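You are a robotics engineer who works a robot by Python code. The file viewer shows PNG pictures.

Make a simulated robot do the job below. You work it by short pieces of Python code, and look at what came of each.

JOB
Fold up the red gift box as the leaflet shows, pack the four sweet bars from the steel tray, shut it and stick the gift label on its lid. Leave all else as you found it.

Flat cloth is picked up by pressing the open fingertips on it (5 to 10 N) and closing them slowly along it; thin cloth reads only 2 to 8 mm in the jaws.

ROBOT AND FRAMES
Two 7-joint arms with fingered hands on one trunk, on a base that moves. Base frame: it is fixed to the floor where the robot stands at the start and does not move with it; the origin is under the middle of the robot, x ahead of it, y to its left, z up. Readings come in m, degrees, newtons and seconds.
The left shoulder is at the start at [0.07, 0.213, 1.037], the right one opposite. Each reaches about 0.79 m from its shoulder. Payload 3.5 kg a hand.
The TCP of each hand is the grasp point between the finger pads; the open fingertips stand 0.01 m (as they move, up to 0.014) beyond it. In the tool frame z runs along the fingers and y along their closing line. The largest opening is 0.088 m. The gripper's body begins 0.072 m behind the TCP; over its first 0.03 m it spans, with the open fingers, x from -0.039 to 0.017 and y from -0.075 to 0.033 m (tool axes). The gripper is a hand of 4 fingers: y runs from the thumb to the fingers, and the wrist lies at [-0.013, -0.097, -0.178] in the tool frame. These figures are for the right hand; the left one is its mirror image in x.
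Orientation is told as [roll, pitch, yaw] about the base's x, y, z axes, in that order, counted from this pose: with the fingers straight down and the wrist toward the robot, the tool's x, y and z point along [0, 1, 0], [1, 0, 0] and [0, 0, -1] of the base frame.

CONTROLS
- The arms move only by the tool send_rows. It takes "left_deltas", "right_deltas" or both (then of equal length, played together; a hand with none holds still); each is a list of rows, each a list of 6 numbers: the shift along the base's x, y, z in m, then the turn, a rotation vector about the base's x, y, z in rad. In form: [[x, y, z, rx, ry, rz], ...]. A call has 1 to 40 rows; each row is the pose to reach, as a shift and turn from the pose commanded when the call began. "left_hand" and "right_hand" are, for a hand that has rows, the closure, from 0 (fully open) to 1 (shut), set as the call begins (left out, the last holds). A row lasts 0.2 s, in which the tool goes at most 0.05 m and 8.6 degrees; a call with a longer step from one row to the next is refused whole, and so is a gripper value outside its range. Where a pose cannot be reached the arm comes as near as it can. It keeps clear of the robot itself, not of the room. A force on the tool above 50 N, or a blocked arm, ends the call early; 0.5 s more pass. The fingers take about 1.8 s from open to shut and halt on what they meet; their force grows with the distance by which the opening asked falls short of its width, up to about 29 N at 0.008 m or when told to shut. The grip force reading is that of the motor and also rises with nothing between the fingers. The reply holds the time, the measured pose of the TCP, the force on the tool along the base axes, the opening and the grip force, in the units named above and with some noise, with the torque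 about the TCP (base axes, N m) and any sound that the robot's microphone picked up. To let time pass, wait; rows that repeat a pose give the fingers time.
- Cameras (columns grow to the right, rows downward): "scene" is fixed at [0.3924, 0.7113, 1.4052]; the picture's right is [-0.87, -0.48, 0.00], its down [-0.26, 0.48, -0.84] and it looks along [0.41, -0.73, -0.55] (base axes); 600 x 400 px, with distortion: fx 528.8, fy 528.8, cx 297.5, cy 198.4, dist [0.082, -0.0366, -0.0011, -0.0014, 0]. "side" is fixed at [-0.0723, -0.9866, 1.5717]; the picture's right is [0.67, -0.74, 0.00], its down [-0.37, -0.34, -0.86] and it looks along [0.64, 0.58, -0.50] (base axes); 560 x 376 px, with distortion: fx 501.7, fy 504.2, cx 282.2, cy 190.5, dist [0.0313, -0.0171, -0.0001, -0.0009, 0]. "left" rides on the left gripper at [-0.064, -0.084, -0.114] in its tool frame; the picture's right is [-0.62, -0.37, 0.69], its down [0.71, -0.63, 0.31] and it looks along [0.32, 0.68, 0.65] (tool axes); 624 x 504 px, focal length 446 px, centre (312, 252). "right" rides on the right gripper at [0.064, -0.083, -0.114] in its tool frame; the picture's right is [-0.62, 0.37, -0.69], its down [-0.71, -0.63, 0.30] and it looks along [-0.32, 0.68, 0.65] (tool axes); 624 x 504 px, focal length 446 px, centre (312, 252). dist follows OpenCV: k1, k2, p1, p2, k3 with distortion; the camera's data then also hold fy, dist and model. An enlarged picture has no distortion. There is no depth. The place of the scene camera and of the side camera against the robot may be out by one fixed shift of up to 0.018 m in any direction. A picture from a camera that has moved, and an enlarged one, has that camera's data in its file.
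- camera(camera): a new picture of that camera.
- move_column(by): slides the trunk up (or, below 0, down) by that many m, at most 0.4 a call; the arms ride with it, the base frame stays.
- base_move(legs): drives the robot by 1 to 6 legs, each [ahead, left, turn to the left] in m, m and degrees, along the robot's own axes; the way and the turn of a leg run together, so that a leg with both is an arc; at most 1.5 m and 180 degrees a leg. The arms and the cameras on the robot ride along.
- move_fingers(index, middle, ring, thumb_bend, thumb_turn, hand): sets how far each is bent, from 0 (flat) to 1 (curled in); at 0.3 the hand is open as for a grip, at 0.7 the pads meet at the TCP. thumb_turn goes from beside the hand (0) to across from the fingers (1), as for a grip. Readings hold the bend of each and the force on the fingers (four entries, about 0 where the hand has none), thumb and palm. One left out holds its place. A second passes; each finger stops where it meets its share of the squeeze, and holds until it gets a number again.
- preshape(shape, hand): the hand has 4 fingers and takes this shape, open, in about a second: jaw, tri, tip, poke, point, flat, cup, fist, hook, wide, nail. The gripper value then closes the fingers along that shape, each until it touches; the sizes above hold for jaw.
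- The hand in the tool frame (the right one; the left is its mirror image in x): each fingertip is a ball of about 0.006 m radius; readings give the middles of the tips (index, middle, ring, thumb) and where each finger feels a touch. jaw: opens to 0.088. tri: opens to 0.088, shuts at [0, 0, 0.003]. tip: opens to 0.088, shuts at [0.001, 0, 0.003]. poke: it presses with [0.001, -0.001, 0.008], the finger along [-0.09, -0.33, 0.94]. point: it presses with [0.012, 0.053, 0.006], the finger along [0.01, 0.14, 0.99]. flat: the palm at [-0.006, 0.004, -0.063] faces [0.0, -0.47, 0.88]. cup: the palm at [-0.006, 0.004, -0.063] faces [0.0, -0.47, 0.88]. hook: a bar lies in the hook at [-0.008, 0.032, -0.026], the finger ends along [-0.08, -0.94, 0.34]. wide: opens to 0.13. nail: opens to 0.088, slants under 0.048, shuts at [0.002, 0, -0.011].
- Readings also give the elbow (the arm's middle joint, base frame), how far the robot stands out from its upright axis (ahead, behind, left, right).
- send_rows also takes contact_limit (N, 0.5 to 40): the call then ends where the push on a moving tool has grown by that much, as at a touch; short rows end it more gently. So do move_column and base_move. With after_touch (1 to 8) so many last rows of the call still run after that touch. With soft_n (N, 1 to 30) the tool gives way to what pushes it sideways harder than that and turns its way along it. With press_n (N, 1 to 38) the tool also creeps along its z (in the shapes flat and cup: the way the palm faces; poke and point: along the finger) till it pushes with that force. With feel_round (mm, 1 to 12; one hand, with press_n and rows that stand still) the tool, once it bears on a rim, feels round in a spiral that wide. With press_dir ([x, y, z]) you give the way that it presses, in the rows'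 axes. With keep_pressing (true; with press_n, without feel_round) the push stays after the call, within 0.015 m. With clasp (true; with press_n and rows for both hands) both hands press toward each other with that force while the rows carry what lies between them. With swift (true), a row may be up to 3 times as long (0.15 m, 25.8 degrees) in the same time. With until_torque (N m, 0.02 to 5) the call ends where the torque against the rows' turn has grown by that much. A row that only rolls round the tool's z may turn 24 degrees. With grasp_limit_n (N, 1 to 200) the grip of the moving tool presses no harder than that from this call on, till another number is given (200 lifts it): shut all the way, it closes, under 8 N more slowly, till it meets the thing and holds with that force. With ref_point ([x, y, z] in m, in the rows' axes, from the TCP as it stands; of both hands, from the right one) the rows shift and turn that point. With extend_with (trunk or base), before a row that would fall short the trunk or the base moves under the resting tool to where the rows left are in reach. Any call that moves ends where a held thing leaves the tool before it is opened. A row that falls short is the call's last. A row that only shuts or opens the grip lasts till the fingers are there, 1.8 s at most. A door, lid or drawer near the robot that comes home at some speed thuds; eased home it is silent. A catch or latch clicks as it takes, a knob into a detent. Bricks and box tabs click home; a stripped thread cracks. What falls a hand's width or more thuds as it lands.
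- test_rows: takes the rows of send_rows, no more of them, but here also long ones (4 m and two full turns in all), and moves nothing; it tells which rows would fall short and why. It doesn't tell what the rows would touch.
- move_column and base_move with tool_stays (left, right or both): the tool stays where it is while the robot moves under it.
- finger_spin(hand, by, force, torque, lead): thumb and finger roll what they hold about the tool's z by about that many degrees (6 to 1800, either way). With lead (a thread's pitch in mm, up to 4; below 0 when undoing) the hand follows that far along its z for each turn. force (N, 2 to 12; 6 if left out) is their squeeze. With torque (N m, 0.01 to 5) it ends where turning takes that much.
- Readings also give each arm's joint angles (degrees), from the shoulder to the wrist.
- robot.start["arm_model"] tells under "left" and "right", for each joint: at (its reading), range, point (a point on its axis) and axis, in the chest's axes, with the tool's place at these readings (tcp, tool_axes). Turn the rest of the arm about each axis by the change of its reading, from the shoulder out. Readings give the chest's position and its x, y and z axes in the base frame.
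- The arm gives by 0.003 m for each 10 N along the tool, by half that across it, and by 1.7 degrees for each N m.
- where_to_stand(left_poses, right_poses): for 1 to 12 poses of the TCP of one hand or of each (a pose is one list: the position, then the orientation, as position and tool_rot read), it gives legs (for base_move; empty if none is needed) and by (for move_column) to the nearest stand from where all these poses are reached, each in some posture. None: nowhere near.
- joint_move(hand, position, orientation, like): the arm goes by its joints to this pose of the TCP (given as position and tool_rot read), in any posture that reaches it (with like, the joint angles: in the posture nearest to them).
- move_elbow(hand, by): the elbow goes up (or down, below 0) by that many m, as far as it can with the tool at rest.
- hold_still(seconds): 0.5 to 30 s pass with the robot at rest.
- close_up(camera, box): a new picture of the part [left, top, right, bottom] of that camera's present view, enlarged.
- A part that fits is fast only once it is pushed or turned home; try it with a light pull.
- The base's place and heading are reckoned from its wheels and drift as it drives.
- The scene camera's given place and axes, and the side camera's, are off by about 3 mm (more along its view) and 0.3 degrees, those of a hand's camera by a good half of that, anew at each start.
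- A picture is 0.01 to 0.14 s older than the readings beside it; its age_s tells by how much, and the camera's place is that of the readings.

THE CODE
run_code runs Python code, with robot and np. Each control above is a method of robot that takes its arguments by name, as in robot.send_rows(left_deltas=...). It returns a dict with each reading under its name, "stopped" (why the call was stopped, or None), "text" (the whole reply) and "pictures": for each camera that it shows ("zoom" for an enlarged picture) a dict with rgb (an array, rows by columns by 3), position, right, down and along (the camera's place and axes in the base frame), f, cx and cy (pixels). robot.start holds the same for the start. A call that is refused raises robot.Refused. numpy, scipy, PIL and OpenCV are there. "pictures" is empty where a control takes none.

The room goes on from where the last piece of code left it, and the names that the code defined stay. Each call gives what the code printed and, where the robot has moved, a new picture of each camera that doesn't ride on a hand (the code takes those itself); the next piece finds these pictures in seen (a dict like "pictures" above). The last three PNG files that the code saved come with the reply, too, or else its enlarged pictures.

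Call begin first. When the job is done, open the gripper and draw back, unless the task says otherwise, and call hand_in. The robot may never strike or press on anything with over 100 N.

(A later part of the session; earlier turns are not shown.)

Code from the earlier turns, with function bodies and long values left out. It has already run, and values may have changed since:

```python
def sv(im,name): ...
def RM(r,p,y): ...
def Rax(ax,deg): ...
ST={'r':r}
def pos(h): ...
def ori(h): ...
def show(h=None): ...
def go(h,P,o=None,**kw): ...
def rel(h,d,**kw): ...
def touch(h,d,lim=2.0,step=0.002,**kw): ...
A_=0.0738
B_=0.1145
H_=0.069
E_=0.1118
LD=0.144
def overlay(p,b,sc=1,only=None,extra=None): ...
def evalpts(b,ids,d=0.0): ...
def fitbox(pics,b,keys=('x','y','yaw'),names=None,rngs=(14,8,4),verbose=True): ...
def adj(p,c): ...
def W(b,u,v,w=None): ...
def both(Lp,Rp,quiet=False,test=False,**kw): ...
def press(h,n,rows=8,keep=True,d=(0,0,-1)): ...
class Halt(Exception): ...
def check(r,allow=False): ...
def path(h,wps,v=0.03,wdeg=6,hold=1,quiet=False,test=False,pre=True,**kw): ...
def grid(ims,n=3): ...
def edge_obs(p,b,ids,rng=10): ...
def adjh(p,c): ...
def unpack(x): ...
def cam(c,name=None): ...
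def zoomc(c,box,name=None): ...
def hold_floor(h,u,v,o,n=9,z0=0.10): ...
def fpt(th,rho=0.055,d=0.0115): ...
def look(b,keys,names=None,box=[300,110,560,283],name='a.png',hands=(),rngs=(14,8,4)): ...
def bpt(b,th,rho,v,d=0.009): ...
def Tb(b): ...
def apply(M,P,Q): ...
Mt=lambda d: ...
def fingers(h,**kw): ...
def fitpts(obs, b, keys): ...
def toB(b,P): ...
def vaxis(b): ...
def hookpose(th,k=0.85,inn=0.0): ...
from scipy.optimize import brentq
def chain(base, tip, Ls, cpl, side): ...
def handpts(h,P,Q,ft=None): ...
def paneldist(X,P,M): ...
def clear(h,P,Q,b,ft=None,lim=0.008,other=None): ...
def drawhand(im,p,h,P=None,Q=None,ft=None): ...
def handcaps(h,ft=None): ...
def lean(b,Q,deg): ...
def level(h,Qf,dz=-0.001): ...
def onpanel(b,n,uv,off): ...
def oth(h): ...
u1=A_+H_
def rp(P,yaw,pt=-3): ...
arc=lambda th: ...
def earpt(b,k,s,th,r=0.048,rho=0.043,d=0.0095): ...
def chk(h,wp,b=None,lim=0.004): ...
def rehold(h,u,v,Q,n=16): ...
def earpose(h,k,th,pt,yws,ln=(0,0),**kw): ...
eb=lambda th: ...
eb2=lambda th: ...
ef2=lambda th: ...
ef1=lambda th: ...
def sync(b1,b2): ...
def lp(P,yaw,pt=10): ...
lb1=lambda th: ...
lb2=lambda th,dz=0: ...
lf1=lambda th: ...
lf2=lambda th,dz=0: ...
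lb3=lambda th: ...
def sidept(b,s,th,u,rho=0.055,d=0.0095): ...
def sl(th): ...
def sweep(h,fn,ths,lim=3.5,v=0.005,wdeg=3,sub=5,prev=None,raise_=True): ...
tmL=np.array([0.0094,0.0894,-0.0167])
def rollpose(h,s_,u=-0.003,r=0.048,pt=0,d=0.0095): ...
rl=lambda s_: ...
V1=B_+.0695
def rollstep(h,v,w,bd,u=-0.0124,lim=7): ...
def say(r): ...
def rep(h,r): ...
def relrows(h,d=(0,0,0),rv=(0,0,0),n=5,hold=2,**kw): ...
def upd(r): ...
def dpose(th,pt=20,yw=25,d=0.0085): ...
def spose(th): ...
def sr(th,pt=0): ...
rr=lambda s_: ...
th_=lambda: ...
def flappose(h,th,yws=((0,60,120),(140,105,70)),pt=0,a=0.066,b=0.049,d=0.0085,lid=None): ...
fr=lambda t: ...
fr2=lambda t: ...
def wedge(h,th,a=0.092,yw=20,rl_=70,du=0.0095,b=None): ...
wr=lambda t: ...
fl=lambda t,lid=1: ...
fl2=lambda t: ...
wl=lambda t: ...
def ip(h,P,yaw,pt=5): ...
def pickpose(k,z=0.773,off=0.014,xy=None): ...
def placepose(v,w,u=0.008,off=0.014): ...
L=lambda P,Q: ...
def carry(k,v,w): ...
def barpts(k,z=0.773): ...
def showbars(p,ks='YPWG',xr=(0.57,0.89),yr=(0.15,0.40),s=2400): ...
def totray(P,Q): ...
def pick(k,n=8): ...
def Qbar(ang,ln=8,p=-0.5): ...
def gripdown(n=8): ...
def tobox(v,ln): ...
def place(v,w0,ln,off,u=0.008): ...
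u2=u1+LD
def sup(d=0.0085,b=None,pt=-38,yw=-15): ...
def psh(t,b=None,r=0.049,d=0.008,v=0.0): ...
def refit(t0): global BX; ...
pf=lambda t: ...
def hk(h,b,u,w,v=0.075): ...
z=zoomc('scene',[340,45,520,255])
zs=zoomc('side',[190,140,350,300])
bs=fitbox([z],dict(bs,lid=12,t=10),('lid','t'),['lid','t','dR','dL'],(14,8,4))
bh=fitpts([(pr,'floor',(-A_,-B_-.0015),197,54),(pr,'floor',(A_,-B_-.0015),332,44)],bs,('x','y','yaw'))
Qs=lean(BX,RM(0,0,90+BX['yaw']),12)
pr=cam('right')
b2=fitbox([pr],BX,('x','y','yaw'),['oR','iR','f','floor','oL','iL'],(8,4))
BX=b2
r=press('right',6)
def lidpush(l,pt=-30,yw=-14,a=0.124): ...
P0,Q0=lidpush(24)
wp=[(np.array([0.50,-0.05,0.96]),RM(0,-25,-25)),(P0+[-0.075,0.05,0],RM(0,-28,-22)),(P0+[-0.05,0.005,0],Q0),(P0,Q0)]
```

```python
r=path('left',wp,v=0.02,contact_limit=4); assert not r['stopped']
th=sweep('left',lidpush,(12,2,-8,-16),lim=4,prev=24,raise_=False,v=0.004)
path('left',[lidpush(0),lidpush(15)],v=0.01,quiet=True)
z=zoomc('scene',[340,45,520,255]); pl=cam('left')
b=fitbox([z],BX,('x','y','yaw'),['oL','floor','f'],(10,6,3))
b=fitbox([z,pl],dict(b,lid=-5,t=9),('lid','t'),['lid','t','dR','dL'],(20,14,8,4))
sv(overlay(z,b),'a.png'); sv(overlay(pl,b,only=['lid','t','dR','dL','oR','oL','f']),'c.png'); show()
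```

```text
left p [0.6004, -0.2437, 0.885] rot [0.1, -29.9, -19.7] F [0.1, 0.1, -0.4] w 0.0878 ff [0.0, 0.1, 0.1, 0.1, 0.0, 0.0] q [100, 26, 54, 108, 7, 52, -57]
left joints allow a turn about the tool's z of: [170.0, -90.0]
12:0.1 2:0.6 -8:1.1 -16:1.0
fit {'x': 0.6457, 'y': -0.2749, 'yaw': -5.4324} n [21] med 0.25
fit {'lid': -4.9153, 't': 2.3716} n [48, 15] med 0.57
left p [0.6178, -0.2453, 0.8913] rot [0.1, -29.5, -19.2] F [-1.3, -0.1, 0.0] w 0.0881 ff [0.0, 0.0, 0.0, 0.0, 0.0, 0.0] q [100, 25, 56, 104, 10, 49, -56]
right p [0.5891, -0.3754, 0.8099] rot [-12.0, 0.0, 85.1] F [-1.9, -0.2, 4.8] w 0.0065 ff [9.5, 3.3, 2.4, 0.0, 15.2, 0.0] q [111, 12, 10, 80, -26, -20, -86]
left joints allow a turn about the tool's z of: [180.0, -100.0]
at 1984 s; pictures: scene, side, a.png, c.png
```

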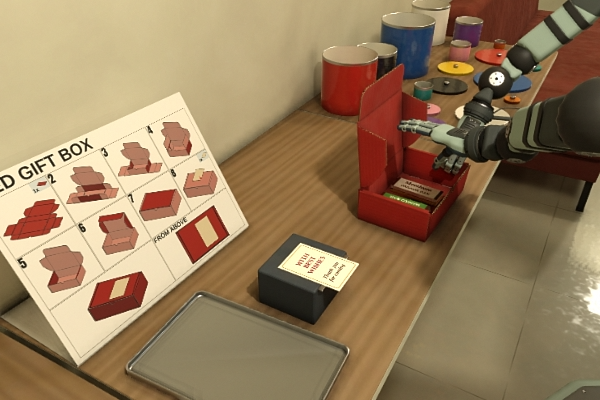

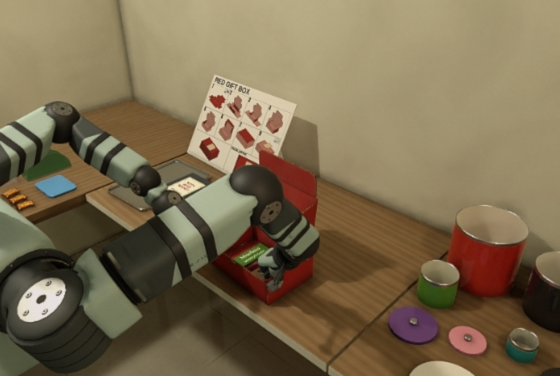

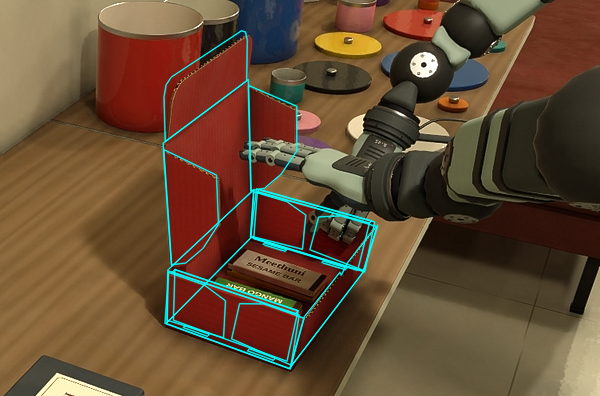

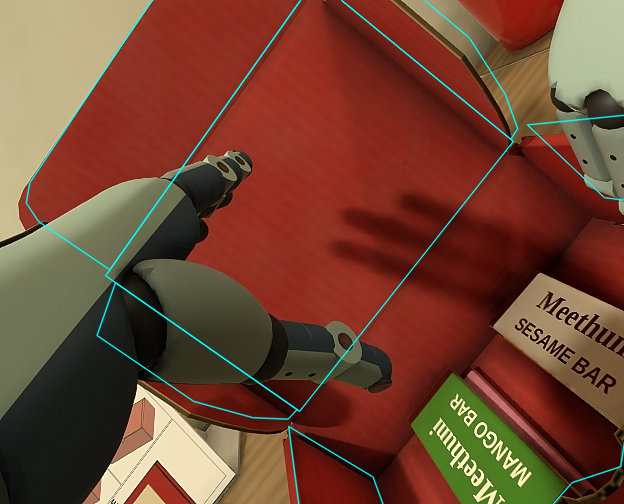

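```python
b=fitbox([z],dict(BX,lid=-5,t=9),('lid','t'),['lid','t','dR','dL'],(8,4,3)); BX=b
sv(overlay(z,b),'a.png'); sv(overlay(pl,b,only=['lid','t','dR','dL','oR','oL','f']),'c.png')
E0=onpanel(BX,'t',(u2+0.0635,0),0); Hh=onpanel(BX,'lid',(u1,0),0); print('edge',toB(BX,E0),'hinge',toB(BX,Hh))
# contact point under the fingers' middle links, in the tool frame
cT=np.array([0.009,0.066,-0.034]); Qk=RM(0,-32,BX['yaw']-5)
for n,a_,b_,r_ in handcaps('left'):
    if n in('index','middle','ring','indextip','middletip','ringtip'): print(n,np.round(Qk@(a_-cT),4),np.round(Qk@(b_-cT),4),r_)
def kp(E,gap=0.0): return E+np.array([0,0,0.0075+gap])-Qk@cT,Qk
def tipfor(t,tilt):  # edge position for fold t with the hinge-edge line tilted forward by tilt
    r_=np.sqrt(LD**2+0.0635**2+2*LD*0.0635*np.cos(np.radians(t))); al=np.degrees(np.arcsin(0.0635*np.sin(np.radians(t))/r_))
    bb=dict(BX,t=t,lid=90-BX['b']+tilt-al); return onpanel(bb,'t',(u2+0.0635,0),0),bb
for t in (9,30,60,100):
    E,bb=tipfor(t,0); print(t,round(bb['lid'],1),toB(BX,E),clear('left',*kp(E),bb,lim=0.012,other=oth('right')))
P1,_=kp(E0,0.02)
wp=[(pos('left')+[-0.03,0,0.0],None),(P1+[-0.09,0.0,0],Qk),(P1,Qk)]
chk('left',wp,lim=0.008); path('left',wp+[kp(tipfor(100,0)[0])],test=True)
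```

```text
fit {'lid': -4.8989, 't': 11.0756} n [61] med 0.47
edge [ 0.0937 -0.      0.2777] hinge [ 0.0774 -0.      0.0717]
index [-0.0474 -0.0088 -0.007 ] [-0.0149 -0.0157 -0.0045] 0.0075
index [-0.0149 -0.0157 -0.0045] [ 0.0029 -0.0195 -0.0032] 0.0072
indextip [ 0.0029 -0.0195 -0.0032] [ 0.0167 -0.0224 -0.0021] 0.0062
middle [-0.0425  0.0076 -0.0046] [-0.0058  0.0012 -0.0036] 0.0075
middle [-0.0058  0.0012 -0.0036] [ 0.0141 -0.0023 -0.0031] 0.0072
middletip [ 0.0141 -0.0023 -0.0031] [ 0.0289 -0.0049 -0.0028] 0.0062
ring [-0.043   0.024  -0.0067] [-0.0097  0.0196 -0.0011] 0.0075
ring [-0.0097  0.0196 -0.0011] [ 0.0091  0.0171 -0.0015] 0.0072
ringtip [ 0.0091  0.0171 -0.0015] [ 0.0238  0.0151 -0.0038] 0.0062
9 0.2 [ 0.0774 -0.      0.2787] middle-t:-5 index-t:-5 ring-t:-2 indextip-t:-2 ringtip-t:1 middletip-t:6
30 -6.1 [ 0.0774 -0.      0.2732] middle-t:-5 index-t:-5 ring-t:-3 indextip-t:-3 ringtip-t:1 middletip-t:6
60 -14.4 [ 0.0774 -0.      0.2559] index-t:-5 middle-t:-5 ring-t:-3 indextip-t:-3 ringtip-t:1 middletip-t:4
100 -22.2 [ 0.0774 -0.      0.2186] index-t:-6 middle-t:-6 indextip-t:-4 ring-t:-3 ringtip-t:-1 middletip-t:-1
every row is in reach
at 1984 s; pictures: scene, side, a.png, c.png
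```

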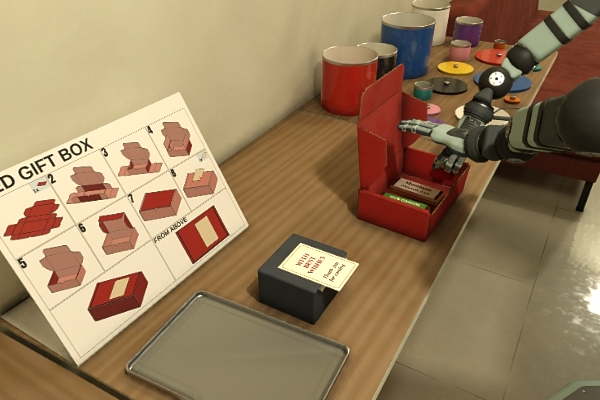

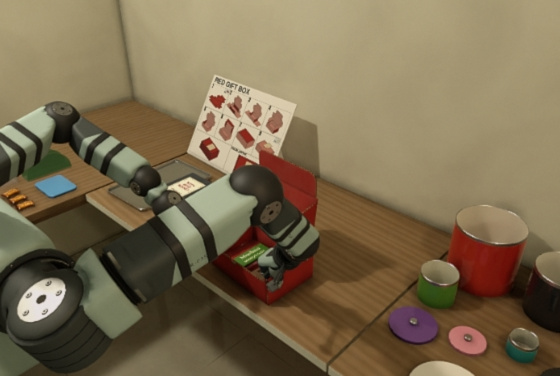

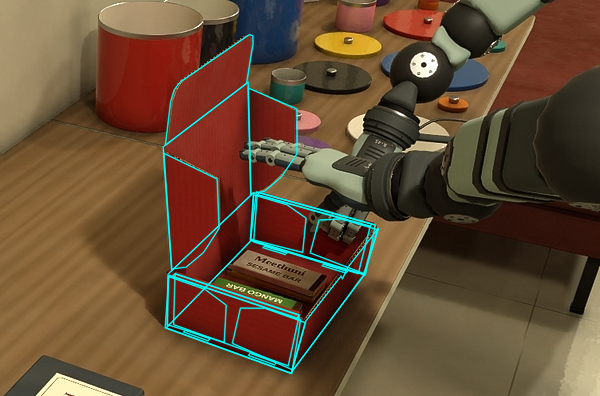

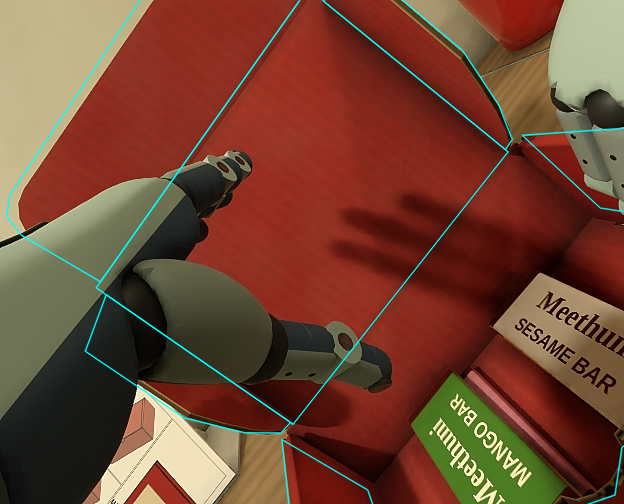

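```python
def kp(E,gap=0.0): return E+np.array([0,0,0.0112+gap])+Rax((0,0,1),BX['yaw'])@np.array([0.014,-0.002,0])-Qk@cT,Qk
P1,_=kp(E0,0.015)
wp=[(pos('left')+[-0.03,0,0.0],None),(P1+[-0.10,0.0,0],Qk),(P1,Qk)]
chk('left',wp,lim=0.006)
r=path('left',wp,v=0.015,contact_limit=4); assert not r['stopped']
r=touch('left',(0,0,-0.026),2.5,step=0.001); print(r['stopped'] is not None,r['left_finger forces'],r['left_ft_force'],np.round(pos('left')-kp(E0)[0],4),r.get('left_touch'))
assert r['stopped']
Pc=pos('left'); uh=Rax((0,0,1),BX['yaw'])@np.array([1.,0,0])
kn=lambda d:(Pc-uh*np.interp(d,[0,0.02],[0,0.014])-np.array([0,0,d]),Qk)
for d in (0.005,0.010,0.015,0.020,0.025):
    r=path('left',[kn(d)],v=0.002,quiet=True,pre=False,contact_limit=14); print(d,r['left_finger forces'][:3],r['left_ft_force'],r['stopped'])
    if r['stopped'] or r['left_ft_force'][2]>18: break
z=zoomc('scene',[330,45,510,255]); pl=cam('left')
b=fitbox([z],dict(BX,lid=-10,t=45),('lid','t'),['lid','t','dR','dL'],(20,14,8,4))
sv(overlay(z,b),'a.png'); sv(overlay(pl,b,only=['lid','t','dR','dL','oR','oL','f']),'c.png')
```

```text
left p [0.711, -0.2819, 1.0012] rot [0.1, -32.2, -10.3] F [0.0, -0.2, -0.1] w 0.0881 ff [0.0, 0.1, 0.0, 0.0, 0.0, 0.0] q [102, 12, 74, 78, 35, 41, -47]
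left joints allow a turn about the tool's z of: [100.0, -80.0]
False [1.3, 0.3, 0.4, 0.1, 0.1, 0.0] [-0.2, 0.4, 1.8] [ 0.0017  0.0013 -0.0088] [[-0.0102, 0.0564, -0.0361], None, [0.0273, 0.0555, -0.0384], None]
Traceback (most recent call last):
  File "code219", line 7, in <module>
    assert r['stopped']
           ~^^^^^^^^^^^
AssertionError
at 2000 s; pictures: scene, side
```

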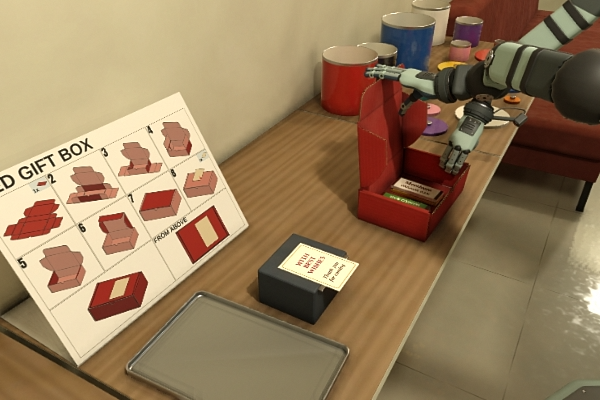

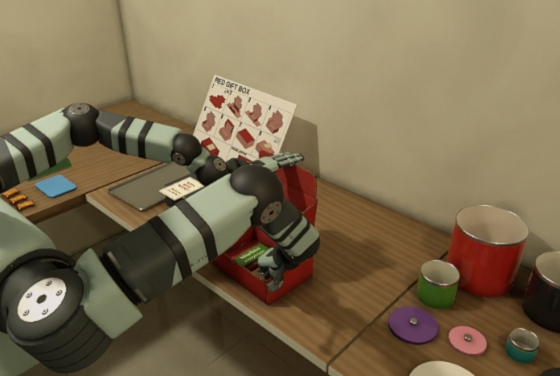

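```python
z0=zoomc('scene',[340,45,440,145])
Pc=pos('left'); uh=Rax((0,0,1),BX['yaw'])@np.array([1.,0,0])
kn=lambda d:(Pc-uh*np.interp(d,[0,0.02],[0,0.014])-np.array([0,0,d]),Qk)
for d in (0.005,0.010,0.015,0.020,0.025):
    r=path('left',[kn(d)],v=0.002,quiet=True,pre=False,contact_limit=14); print(d,r['left_finger forces'][:3],r['left_ft_force'],r['stopped'])
    if r['stopped'] or r['left_ft_force'][2]>18: break
z=zoomc('scene',[330,45,510,255]); pl=cam('left')
b=fitbox([z],dict(BX,lid=-10,t=40),('lid','t'),['lid','t','dR','dL'],(20,14,8,4))
sv(overlay(z,b),'a.png'); sv(overlay(pl,b,only=['lid','t','dR','dL','oR','oL','f']),'c.png'); sv(z0['rgb'],'b.png')
```

```text
0.005 [2.7, 0.1, 6.3] [0.0, -0.4, 9.1] None
0.01 [12.1, 0.3, 0.0] [0.6, -1.0, 12.1] None
0.015 [5.1, 0.0, 1.9] [-1.0, -0.9, 7.2] None
0.02 [1.0, 0.5, 2.7] [-1.1, -0.4, 5.0] None
0.025 [5.0, 0.0, 0.1] [-0.6, 1.9, 5.7] None
fit {'lid': -15.4341, 't': 33.2975} n [43] med 0.98
at 2008 s; pictures: scene, side, a.png, c.png, b.png
```

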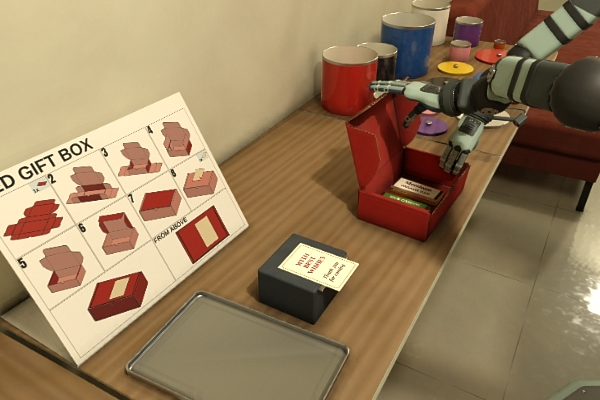

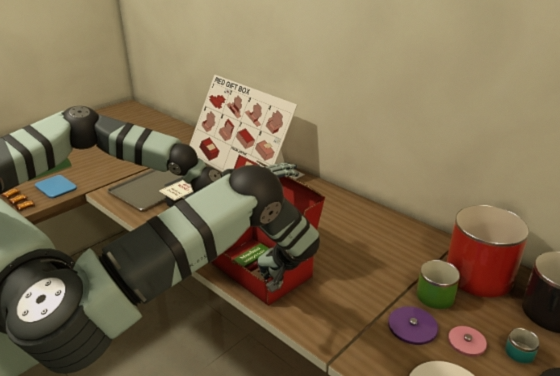

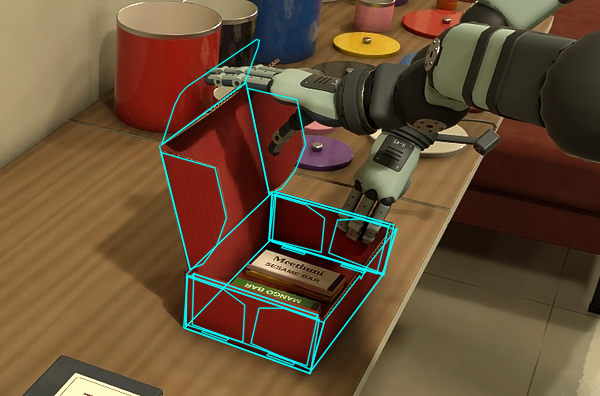

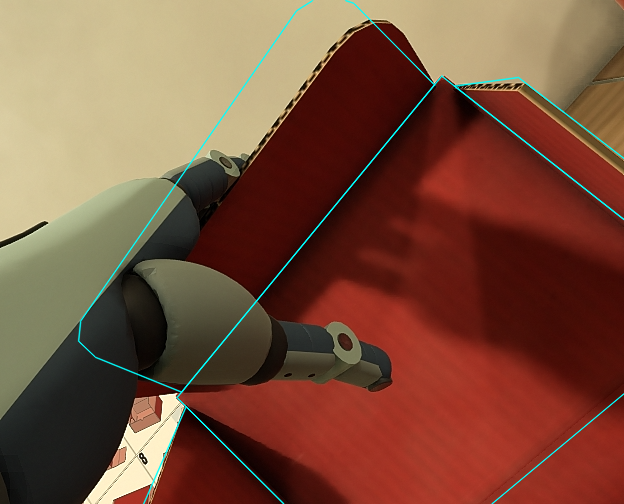

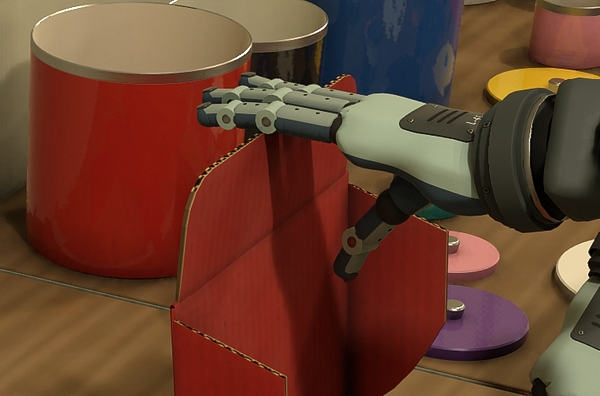

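```python
b=fitbox([z,pl],dict(BX,lid=-15,t=60),('lid','t'),['lid','t','dR','dL'],(14,8,4))
rr_=lambda t:np.sqrt(LD**2+0.0635**2+2*LD*0.0635*np.cos(np.radians(t)))
dgo=0.025+rr_(b['t'])-rr_(88); print(dgo)
for d in np.linspace(0.025,dgo,5)[1:]:
    r=path('left',[kn(d)],v=0.002,quiet=True,pre=False,contact_limit=10); print(round(d,4),r['left_finger forces'][:3],r['left_ft_force'],r['stopped'])
    if r['stopped'] or r['left_ft_force'][2]>14: break
z=zoomc('scene',[330,45,510,255]); pl=cam('left')
b=fitbox([z,pl],dict(BX,lid=-21,t=88),('lid','t'),['lid','t','dR','dL'],(14,8,4))
sv(overlay(z,b),'a.png'); sv(overlay(pl,b,only=['lid','t','dR','dL','oR','oL','f']),'c.png')
```

```text
fit {'lid': -15.4713, 't': 68.9816} n [47, 19] med 0.92
0.04260180902120678
0.0294 [3.3, 0.8, 0.2] [-0.7, -2.3, 4.1] None
0.0338 [4.5, 0.1, 0.1] [-1.1, -2.9, 4.8] None
0.0382 [4.0, 0.1, 0.0] [-1.1, -2.3, 4.5] None
0.0426 [0.0, 1.3, 1.6] [-0.8, 1.0, 2.7] None
fit {'lid': -16.9488, 't': 86.0433} n [45, 9] med 0.99
at 2013 s; pictures: scene, side, a.png, c.png
```

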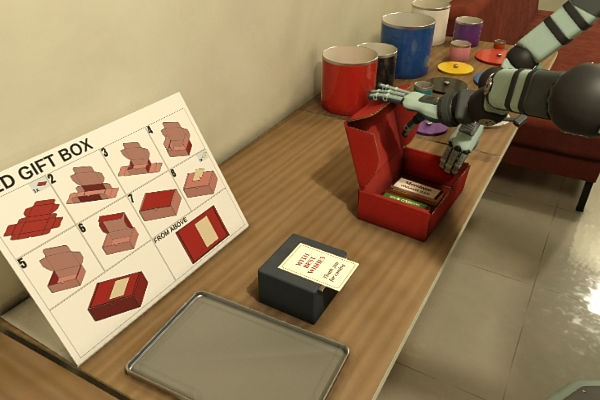

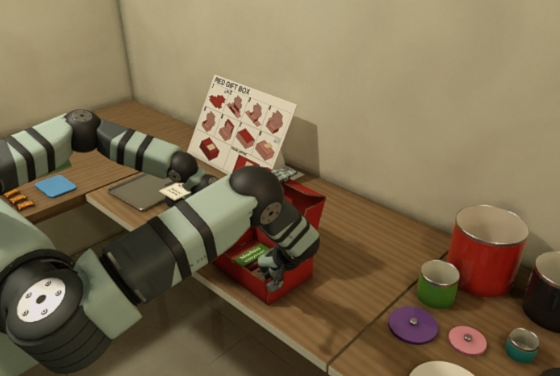

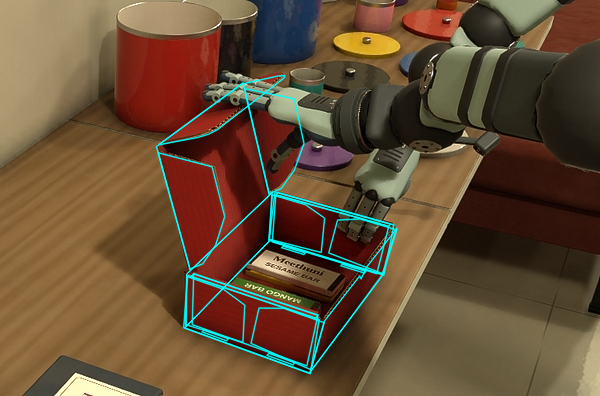

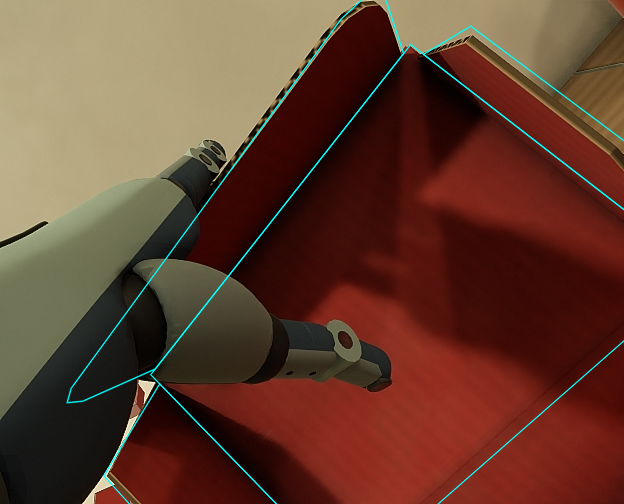

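```python
d=dgo+0.0085
r=path('left',[kn(d)],v=0.002,quiet=True,pre=False,contact_limit=10); print(r['left_finger forces'][:3],r['left_ft_force'])
z=zoomc('scene',[330,45,510,255]); pl=cam('left')
b=fitbox([z,pl],dict(BX,lid=-19,t=95),('lid','t'),['lid','t','dR','dL'],(10,6,3)); a=overlay(z,b)
path('left',[(pos('left')+[-0.004,0,0.03],None),(pos('left')+[-0.01,0,0.055],None)],v=0.004,quiet=True,pre=False)
path('left',[(pos('left')+[-0.09,0.02,0.0],None)],v=0.015,quiet=True)
z=zoomc('scene',[330,45,510,255]); pl=cam('left')
b=fitbox([z,pl],dict(BX,lid=-11,t=66),('lid','t'),['lid','t','dR','dL'],(20,14,8,4))
sv(np.hstack([a,overlay(z,b)]),'a.png'); sv(overlay(pl,b,only=['lid','t','dR','dL','oR','oL','f']),'c.png'); show()
```

```text
[1.8, 0.0, 0.9] [-0.8, -0.1, 3.4]
fit {'lid': -16.2368, 't': 94.8236} n [42, 5] med 0.88
fit {'lid': -7.2758, 't': 66.9039} n [76, 23] med 1.09
left p [0.5998, -0.2565, 0.9794] rot [0.1, -31.9, -10.2] F [0.2, -0.3, -0.1] w 0.0866 ff [0.0, 0.0, 0.1, 0.0, 0.1, 0.1] q [99, 22, 82, 109, 57, 60, -28]
right p [0.589, -0.3764, 0.8094] rot [-12.1, 0.0, 85.1] F [0.3, 1.1, 6.5] w 0.0064 ff [9.4, 3.4, 2.0, 0.0, 14.2, 0.0] q [110, 12, 10, 80, -26, -20, -86]
left joints allow a turn about the tool's z of: [180.0, -10.0]
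at 2020 s; pictures: scene, side, a.png, c.png
```

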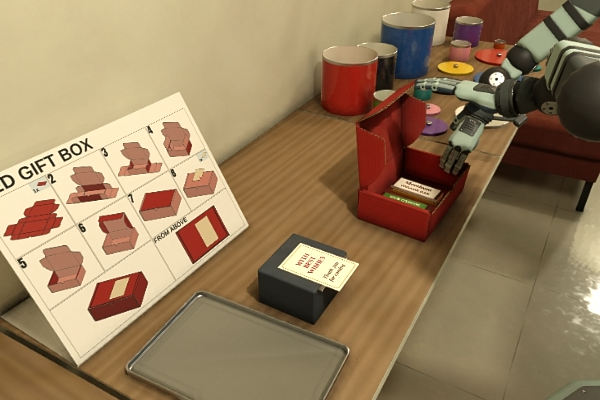

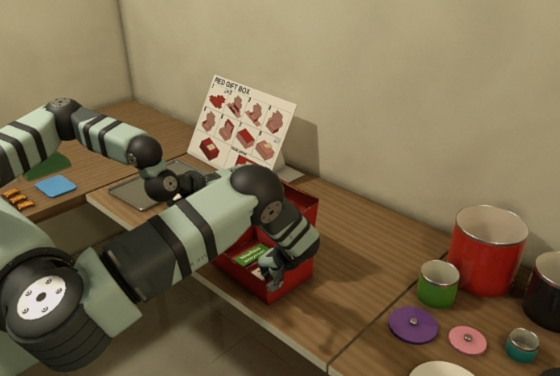

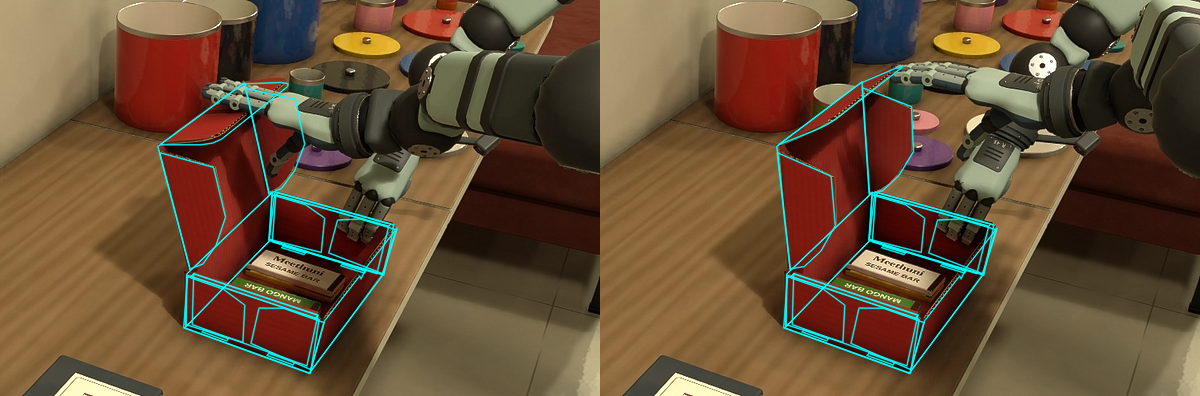

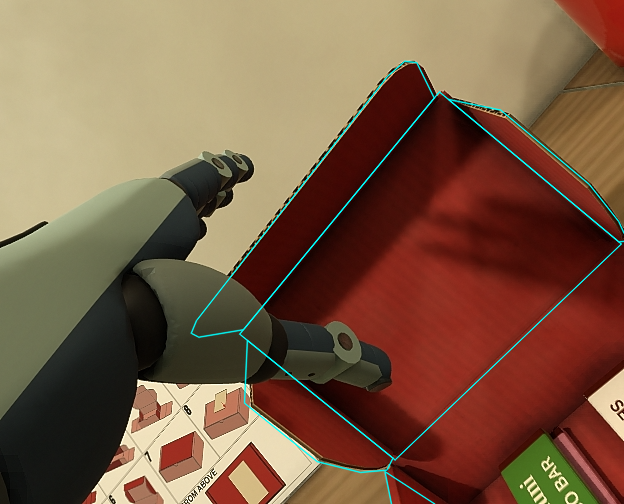

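```python
BX=b
path('left',[(pos('left')+[-0.05,0.06,-0.02],RM(0,-15,-25)),(np.array([0.47,-0.08,0.90]),RM(0,5,-35))],v=0.025,quiet=True)
fingers('left',index=0,middle=1,ring=1,thumb_bend=1,thumb_turn=1)
r=relrows('right',(0,0,0.003),n=3,hold=2); print(r['right_ft_force'])
r=upd(robot.send_rows(right_deltas=[[0]*6]*8,right_hand=0.6,grasp_limit_n=200)); print(r['right_gripper_width'],r['right_finger forces'])
path('right',[(pos('right')+[-0.008,0,0.06],None),(np.array([0.50,-0.52,0.92]),RM(0,10,40))],v=0.015,contact_limit=3)
upd(robot.send_rows(right_deltas=[[0]*6]*3,right_hand=0))
for h in('left','right'):
    N,X,Rr=oth(h); print(h,'max x',(X[:,0]+Rr).max(),'y range',X[:,1].min(),X[:,1].max(),[clear(h,pos(h)+[dx,0,0],ori(h),BX,lim=0.03) for dx in(0.07,0.14)])
print(ST['r']['left_fingertips'])
```

```text
[0.8, 0.1, 1.1]
0.0342 [0.0, 0.0, 0.0, 0.0, 0.1, 0.0]
right p [0.5007, -0.5205, 0.9187] rot [0.3, 10.2, 40.1] F [-0.5, -0.1, 0.0] w 0.0342 ff [0.1, 0.1, 0.0, 0.1, 0.0, 0.1] q [146, 22, -5, 112, -8, -16, -56]
right joints allow a turn about the tool's z of: [270.0, -180.0]
left max x 0.5377042582315744 y range -0.13555971036658343 -0.008370492394331658 ['', 'indextip-dL:24']
right max x 0.5661189225313636 y range -0.5868698485135623 -0.48217094614401806 ['', '']
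[[-0.0096, 0.0804, -0.0207], [0.0082, -0.006, -0.0476], [0.0212, -0.008, -0.0532], [-0.0093, 0.03, -0.0282]]
at 2044 s; pictures: scene, side
```

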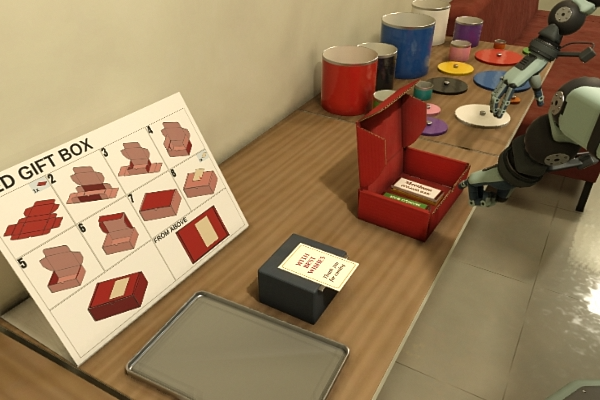

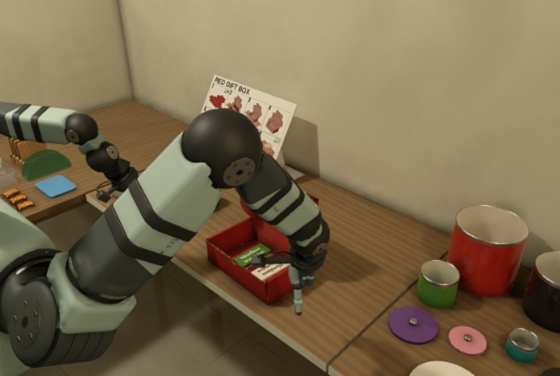

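```python
rel('left',(0,0.02,0.0),quiet=True)
r=upd(robot.base_move(legs=[[0.14,0,0]])); print(r['stopped'],r['robot x, y, heading']); show()
go('left',(0.53,-0.10,0.86),(0,5,-35),v=0.025,quiet=True); go('right',(0.55,-0.46,0.90),(0,10,30),v=0.025,quiet=True)
z=zoomc('scene',[330,45,510,255]); pl=cam('left'); pr=cam('right')
sv(overlay(z,BX),'a.png'); sv(np.hstack([overlay(p,BX,only=['lid','t','dR','dL','oR','oL','f','b']) for p in (pl,pr)]),'b.png'); sv(np.hstack([pl['rgb'],pr['rgb']]),'c.png')
```

```text
None [0.1623, -0.2667, 0.3]
left p [0.6101, -0.06, 0.9007] rot [0.0, 5.1, -35.1] F [0.6, -0.4, -0.6] w 0.0361 ff [0.0, 0.1, 0.0, 0.1, 0.0, 0.0] q [105, 63, 76, 123, 57, 8, -66]
right p [0.6423, -0.5193, 0.9181] rot [0.3, 10.2, 40.1] F [-0.3, 0.0, -0.6] w 0.0835 ff [0.0, 0.1, 0.0, 0.0, 0.0, 0.0] q [146, 22, -5, 112, -8, -16, -56]
at 2050 s; pictures: scene, side, a.png, b.png, c.png
```

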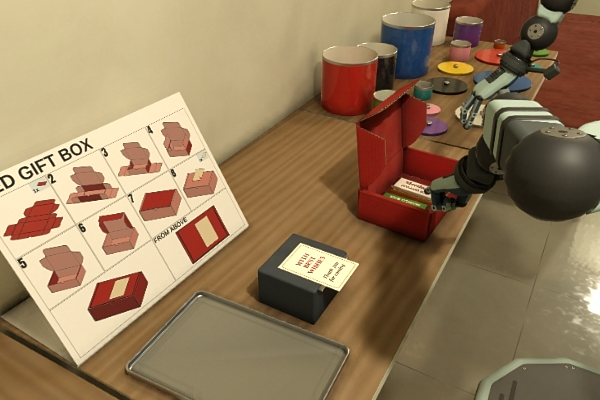

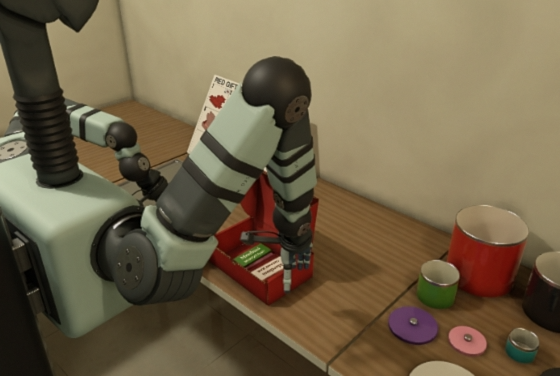

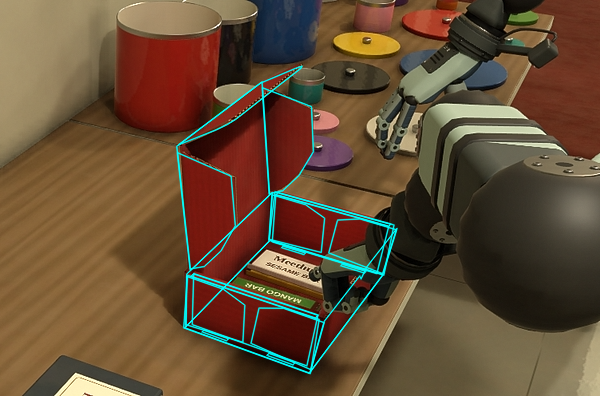

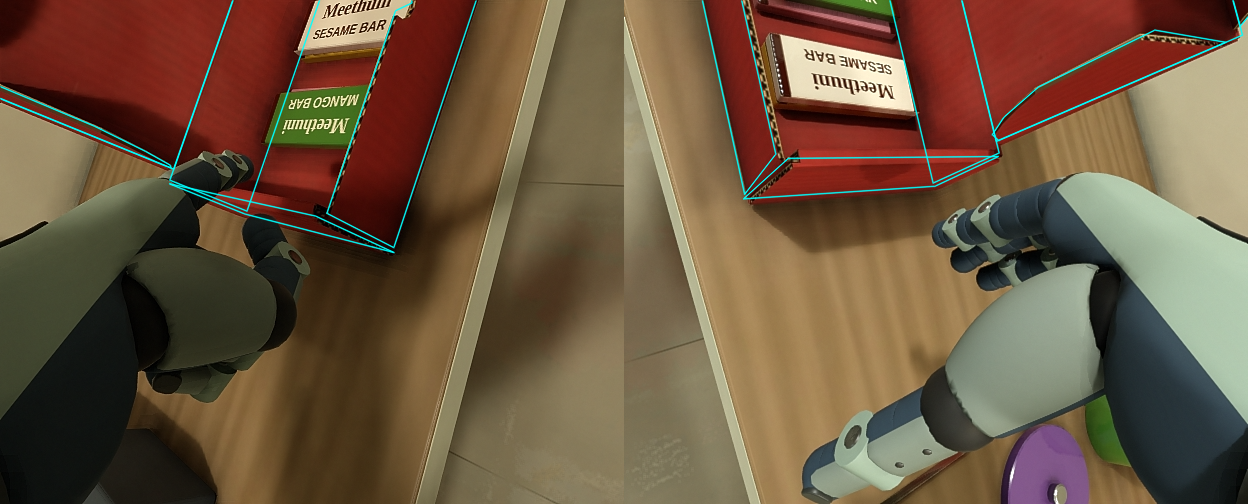

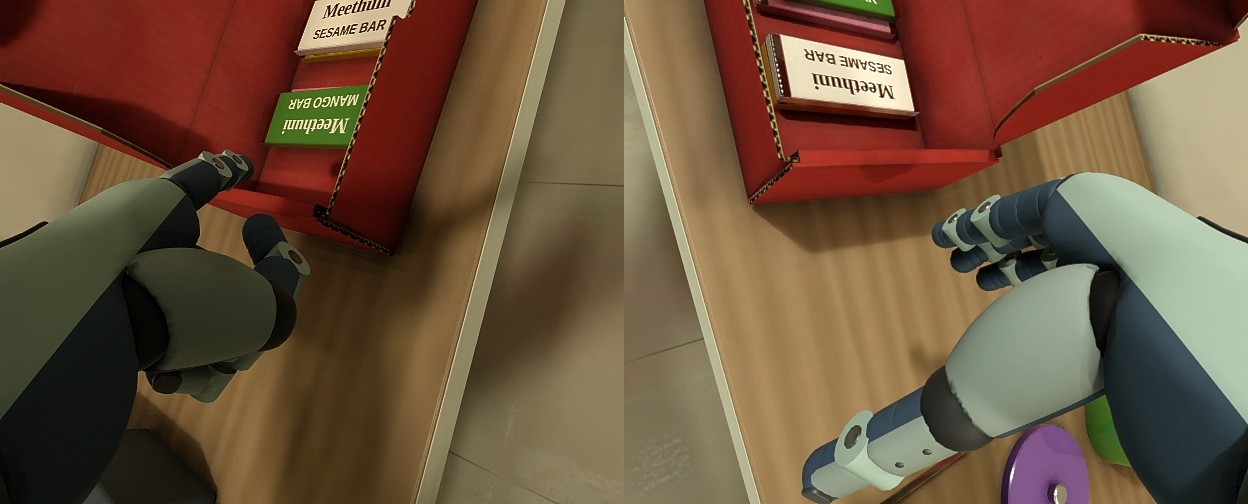

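```python
b=fitpts([(pl,'floor',(-A_-.001,B_+.001),392,253),(pl,'f',(-A_-H_+.001,E_),327,219),(pr,'floor',(-A_-.001,-B_-.001),127,204),(pr,'f',(-A_-H_+.001,-E_),159,160),(pr,'b',(A_+H_,-E_),374,153),(pr,'floor',(A_,-B_-.001),316,189)],BX,('x','y','yaw','f','b'))
sync(b,BX); BX=b
TH=np.array([0,-0.05,0.001]); FI=np.array([0.005,0.049,0.002])
def lidpose(l,a=None,gap=0.0,yw=4):
    # right thumb on the lid's back at lid angle l; fingers end up just behind the back wall
    bb=dict(BX,lid=l); ub=toB(BX,onpanel(BX,'b',(A_+0.045,0),-0.0085))[0]
    dl=180-BX['b']-l   # degrees open
    pt=np.interp(dl,[0,10,20,30,45,100],[19,29,38,44,42,15])
    Q=RM(0,pt,BX['yaw']+yw)
    if a is None:
        f=lambda a_: toB(BX,onpanel(bb,'lid',(u1+a_,0),-0.0078)+Q@(FI-TH))[0]-ub
        a=brentq(f,0.05,0.13) if dl<=33 else 0.078
    Pt=onpanel(bb,'lid',(u1+a,0.003),-0.0078-gap)
    return Pt-Q@TH,Q,bb,a
for l in (-7,10,30,45,55,62,70,80,90,93):
    P,Q,bb,a=lidpose(l); print(l,round(a,3),np.round(P,3),'fi',np.round(toB(BX,P+Q@FI),3),clear('right',P,Q,bb,lim=0.008))
P0,Q0,_,_=lidpose(-7,gap=0.015)
wr_=[(np.array([0.70,-0.50,0.93]),RM(0,12,15)),(P0+[0,-0.17,0.01],Q0),(P0,Q0)]
chk('right',wr_,lim=0.008); path('right',wr_+[lidpose(l)[:2] for l in (10,30,45,62,75,93)],test=True)
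wl_=[ip('left',W(BX,-0.11,0.13,0.07),-35,5),ip('left',W(BX,-0.10,0.02,0.04),-30,5),ip('left',W(BX,-0.0865,0.005,0.032),-30,5)]
chk('left',wl_,lim=0.004); path('left',wl_,test=True)
```

```text
{'x': 0.6452, 'y': -0.2692, 'yaw': -4.5338, 'f': 84.3748, 'b': 91.0014} [ -0.   -3.6   0.  -11.    0.3  -0.8  -0.2  -1.7   0.    0.3  -2.6  -1.5]
-7 0.078 [ 0.782 -0.274  0.895] fi [0.182 0.015 0.119] thumbtip-lid:-2 thumb-lid:0
10 0.078 [ 0.756 -0.272  0.889] fi [0.154 0.014 0.107] thumbtip-lid:-2
30 0.078 [ 0.726 -0.27   0.875] fi [0.119 0.014 0.085] thumbtip-lid:-2
45 0.078 [ 0.705 -0.268  0.859] fi [0.094 0.013 0.064] thumbtip-lid:-2
55 0.078 [ 0.695 -0.268  0.848] fi [0.083 0.013 0.053] thumbtip-lid:-2 middletip-b:0 indextip-b:1 ringtip-b:5
62 0.075 [ 0.692 -0.267  0.84 ] fi [0.082 0.013 0.046] thumbtip-lid:-1 middletip-b:-1 indextip-b:-1 ringtip-b:4
70 0.076 [ 0.69  -0.267  0.834] fi [0.082 0.013 0.043] thumbtip-lid:-1 middletip-b:-1 indextip-b:-1 ringtip-b:4
80 0.08 [ 0.685 -0.266  0.829] fi [0.082 0.014 0.045] thumbtip-lid:-1 middletip-b:-1 indextip-b:-1 ringtip-b:4 index-b:7
90 0.084 [ 0.682 -0.266  0.823] fi [0.082 0.014 0.045] thumbtip-lid:-1 indextip-b:-1 middletip-b:0 ringtip-b:3 index-b:5 index-lid:8
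93 0.083 [ 0.682 -0.266  0.818] fi [0.082 0.014 0.041] thumbtip-lid:-1 indextip-b:-1 middletip-b:0 ringtip-b:3 index-b:5 index-lid:6
every row is in reach
[ 0.493 -0.207  0.779] indextip-f:1
left hand would fall short: row 3, 4, 5 (row 3: joint 4 at its end (1 is at the shoulder); short by 0.023 m and 0.0 degrees; another posture of the arm reaches the last pose; with extend_with the robot looks for a place from which the rows are in reach)
at 2050 s; pictures: scene, side
```

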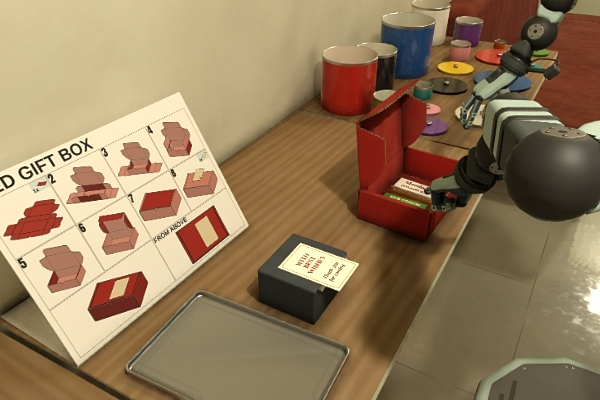

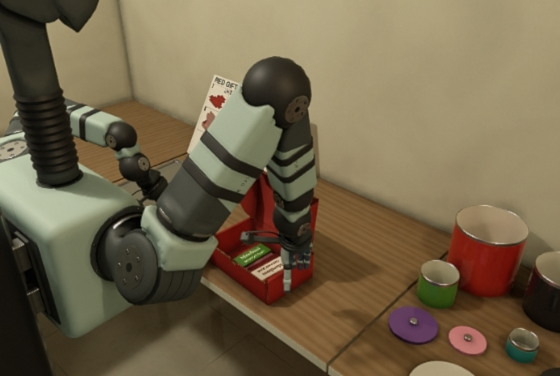

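```python
za=zoomc('right',[100,125,200,206]); zb=zoomc('right',[295,120,395,201]); zc=zoomc('left',[300,185,410,274]); zd=zoomc('scene',[350,175,400,232])
bb=dict(BX,b=87,f=85)
sv(np.hstack([za['rgb'],zb['rgb']]),'a.png'); sv(np.hstack([overlay(za,bb,only=['oR','f']),overlay(zb,bb,only=['oR','b'])]),'b.png'); sv(overlay(zc,bb,only=['oL','f']),'c.png')
```

```text
at 2050 s; pictures: a.png, b.png, c.png
```

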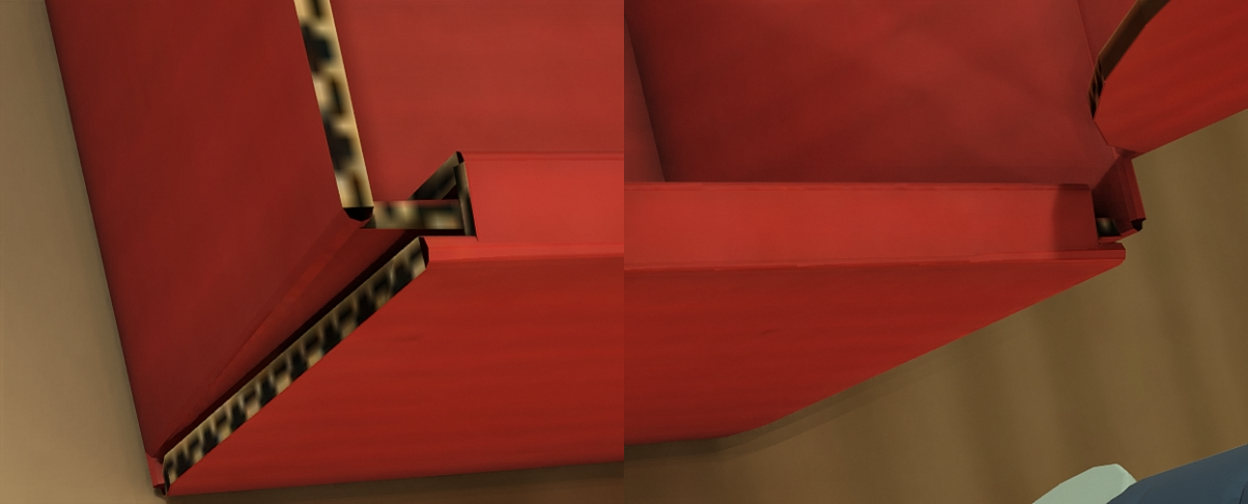

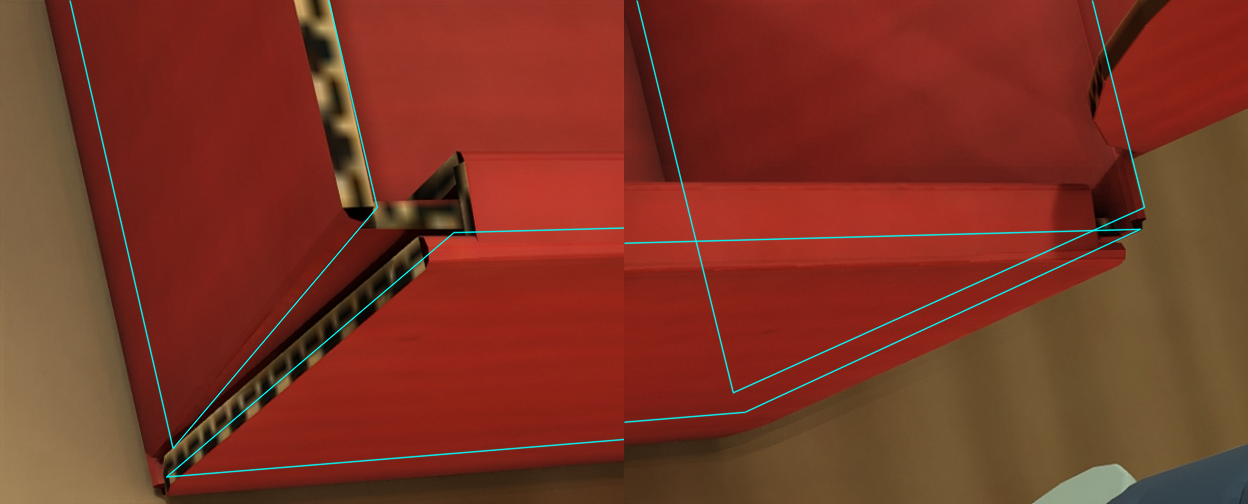

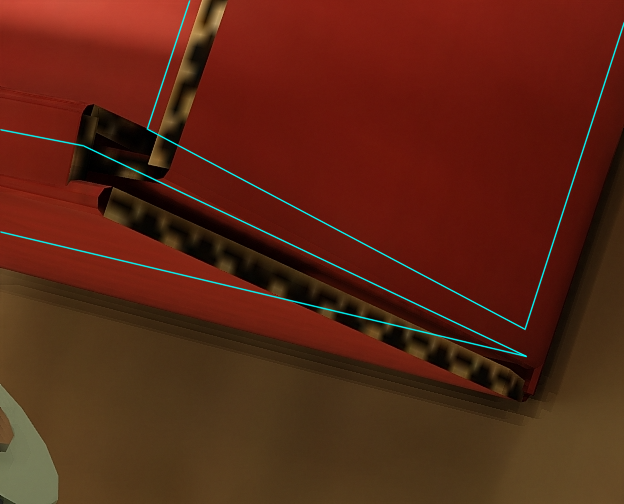

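```python
BX=dict(BX,b=88,lid=-8.3,f=84,x=0.644)
wl_=[ip('left',W(BX,-0.06,0.06,0.11),-35,10),ip('left',W(BX,-0.10,0.01,0.09),-32,10),ip('left',W(BX,-0.099,0.005,0.05),-30,8),ip('left',W(BX,-0.0875,0.005,0.034),-30,6)]
chk('left',wl_,lim=0.004)
ok=path('left',wl_,test=True)
P0,Q0,_,_=lidpose(-8,gap=0.015)
wr_=[(np.array([0.70,-0.50,0.93]),RM(0,12,15)),(P0+[0,-0.17,0.01],Q0),(P0,Q0)]
chk('right',wr_,lim=0.008)
if ok:
    r=path('left',wl_,v=0.015,contact_limit=3); assert not r['stopped']
    r=path('right',wr_,v=0.018,contact_limit=3); print(ST['r']['right_elbow'])
    z=zoomc('scene',[310,45,510,255]); pl=cam('left'); pr=cam('right')
    sv(overlay(z,BX,only=['lid','t','dL']),'a.png'); sv(np.hstack([overlay(p,BX,only=['lid','t','dR','dL','f','b']) for p in (pl,pr)]),'b.png')
```

```text
[ 0.49  -0.207  0.782] indextip-f:2
every row is in reach
left p [0.491, -0.208, 0.7835] rot [-0.2, 5.7, -30.0] F [0.0, -0.3, 0.5] w 0.0361 ff [0.0, 0.1, 0.0, 0.0, 0.0, 0.0] q [88, 25, 65, 135, 62, 49, -19]
left joints allow a turn about the tool's z of: [0.0, 0.0]
right p [0.8036, -0.2735, 0.8937] rot [0.2, 15.1, -0.4] F [0.1, -0.1, -0.6] w 0.0835 ff [0.1, 0.0, 0.0, 0.0, 0.0, 0.1] q [112, -18, 15, 50, 20, -38, 6]
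right joints allow a turn about the tool's z of: [10.0, -60.0]
[0.4998, -0.378, 1.2101]
at 2077 s; pictures: scene, side, a.png, b.png
```

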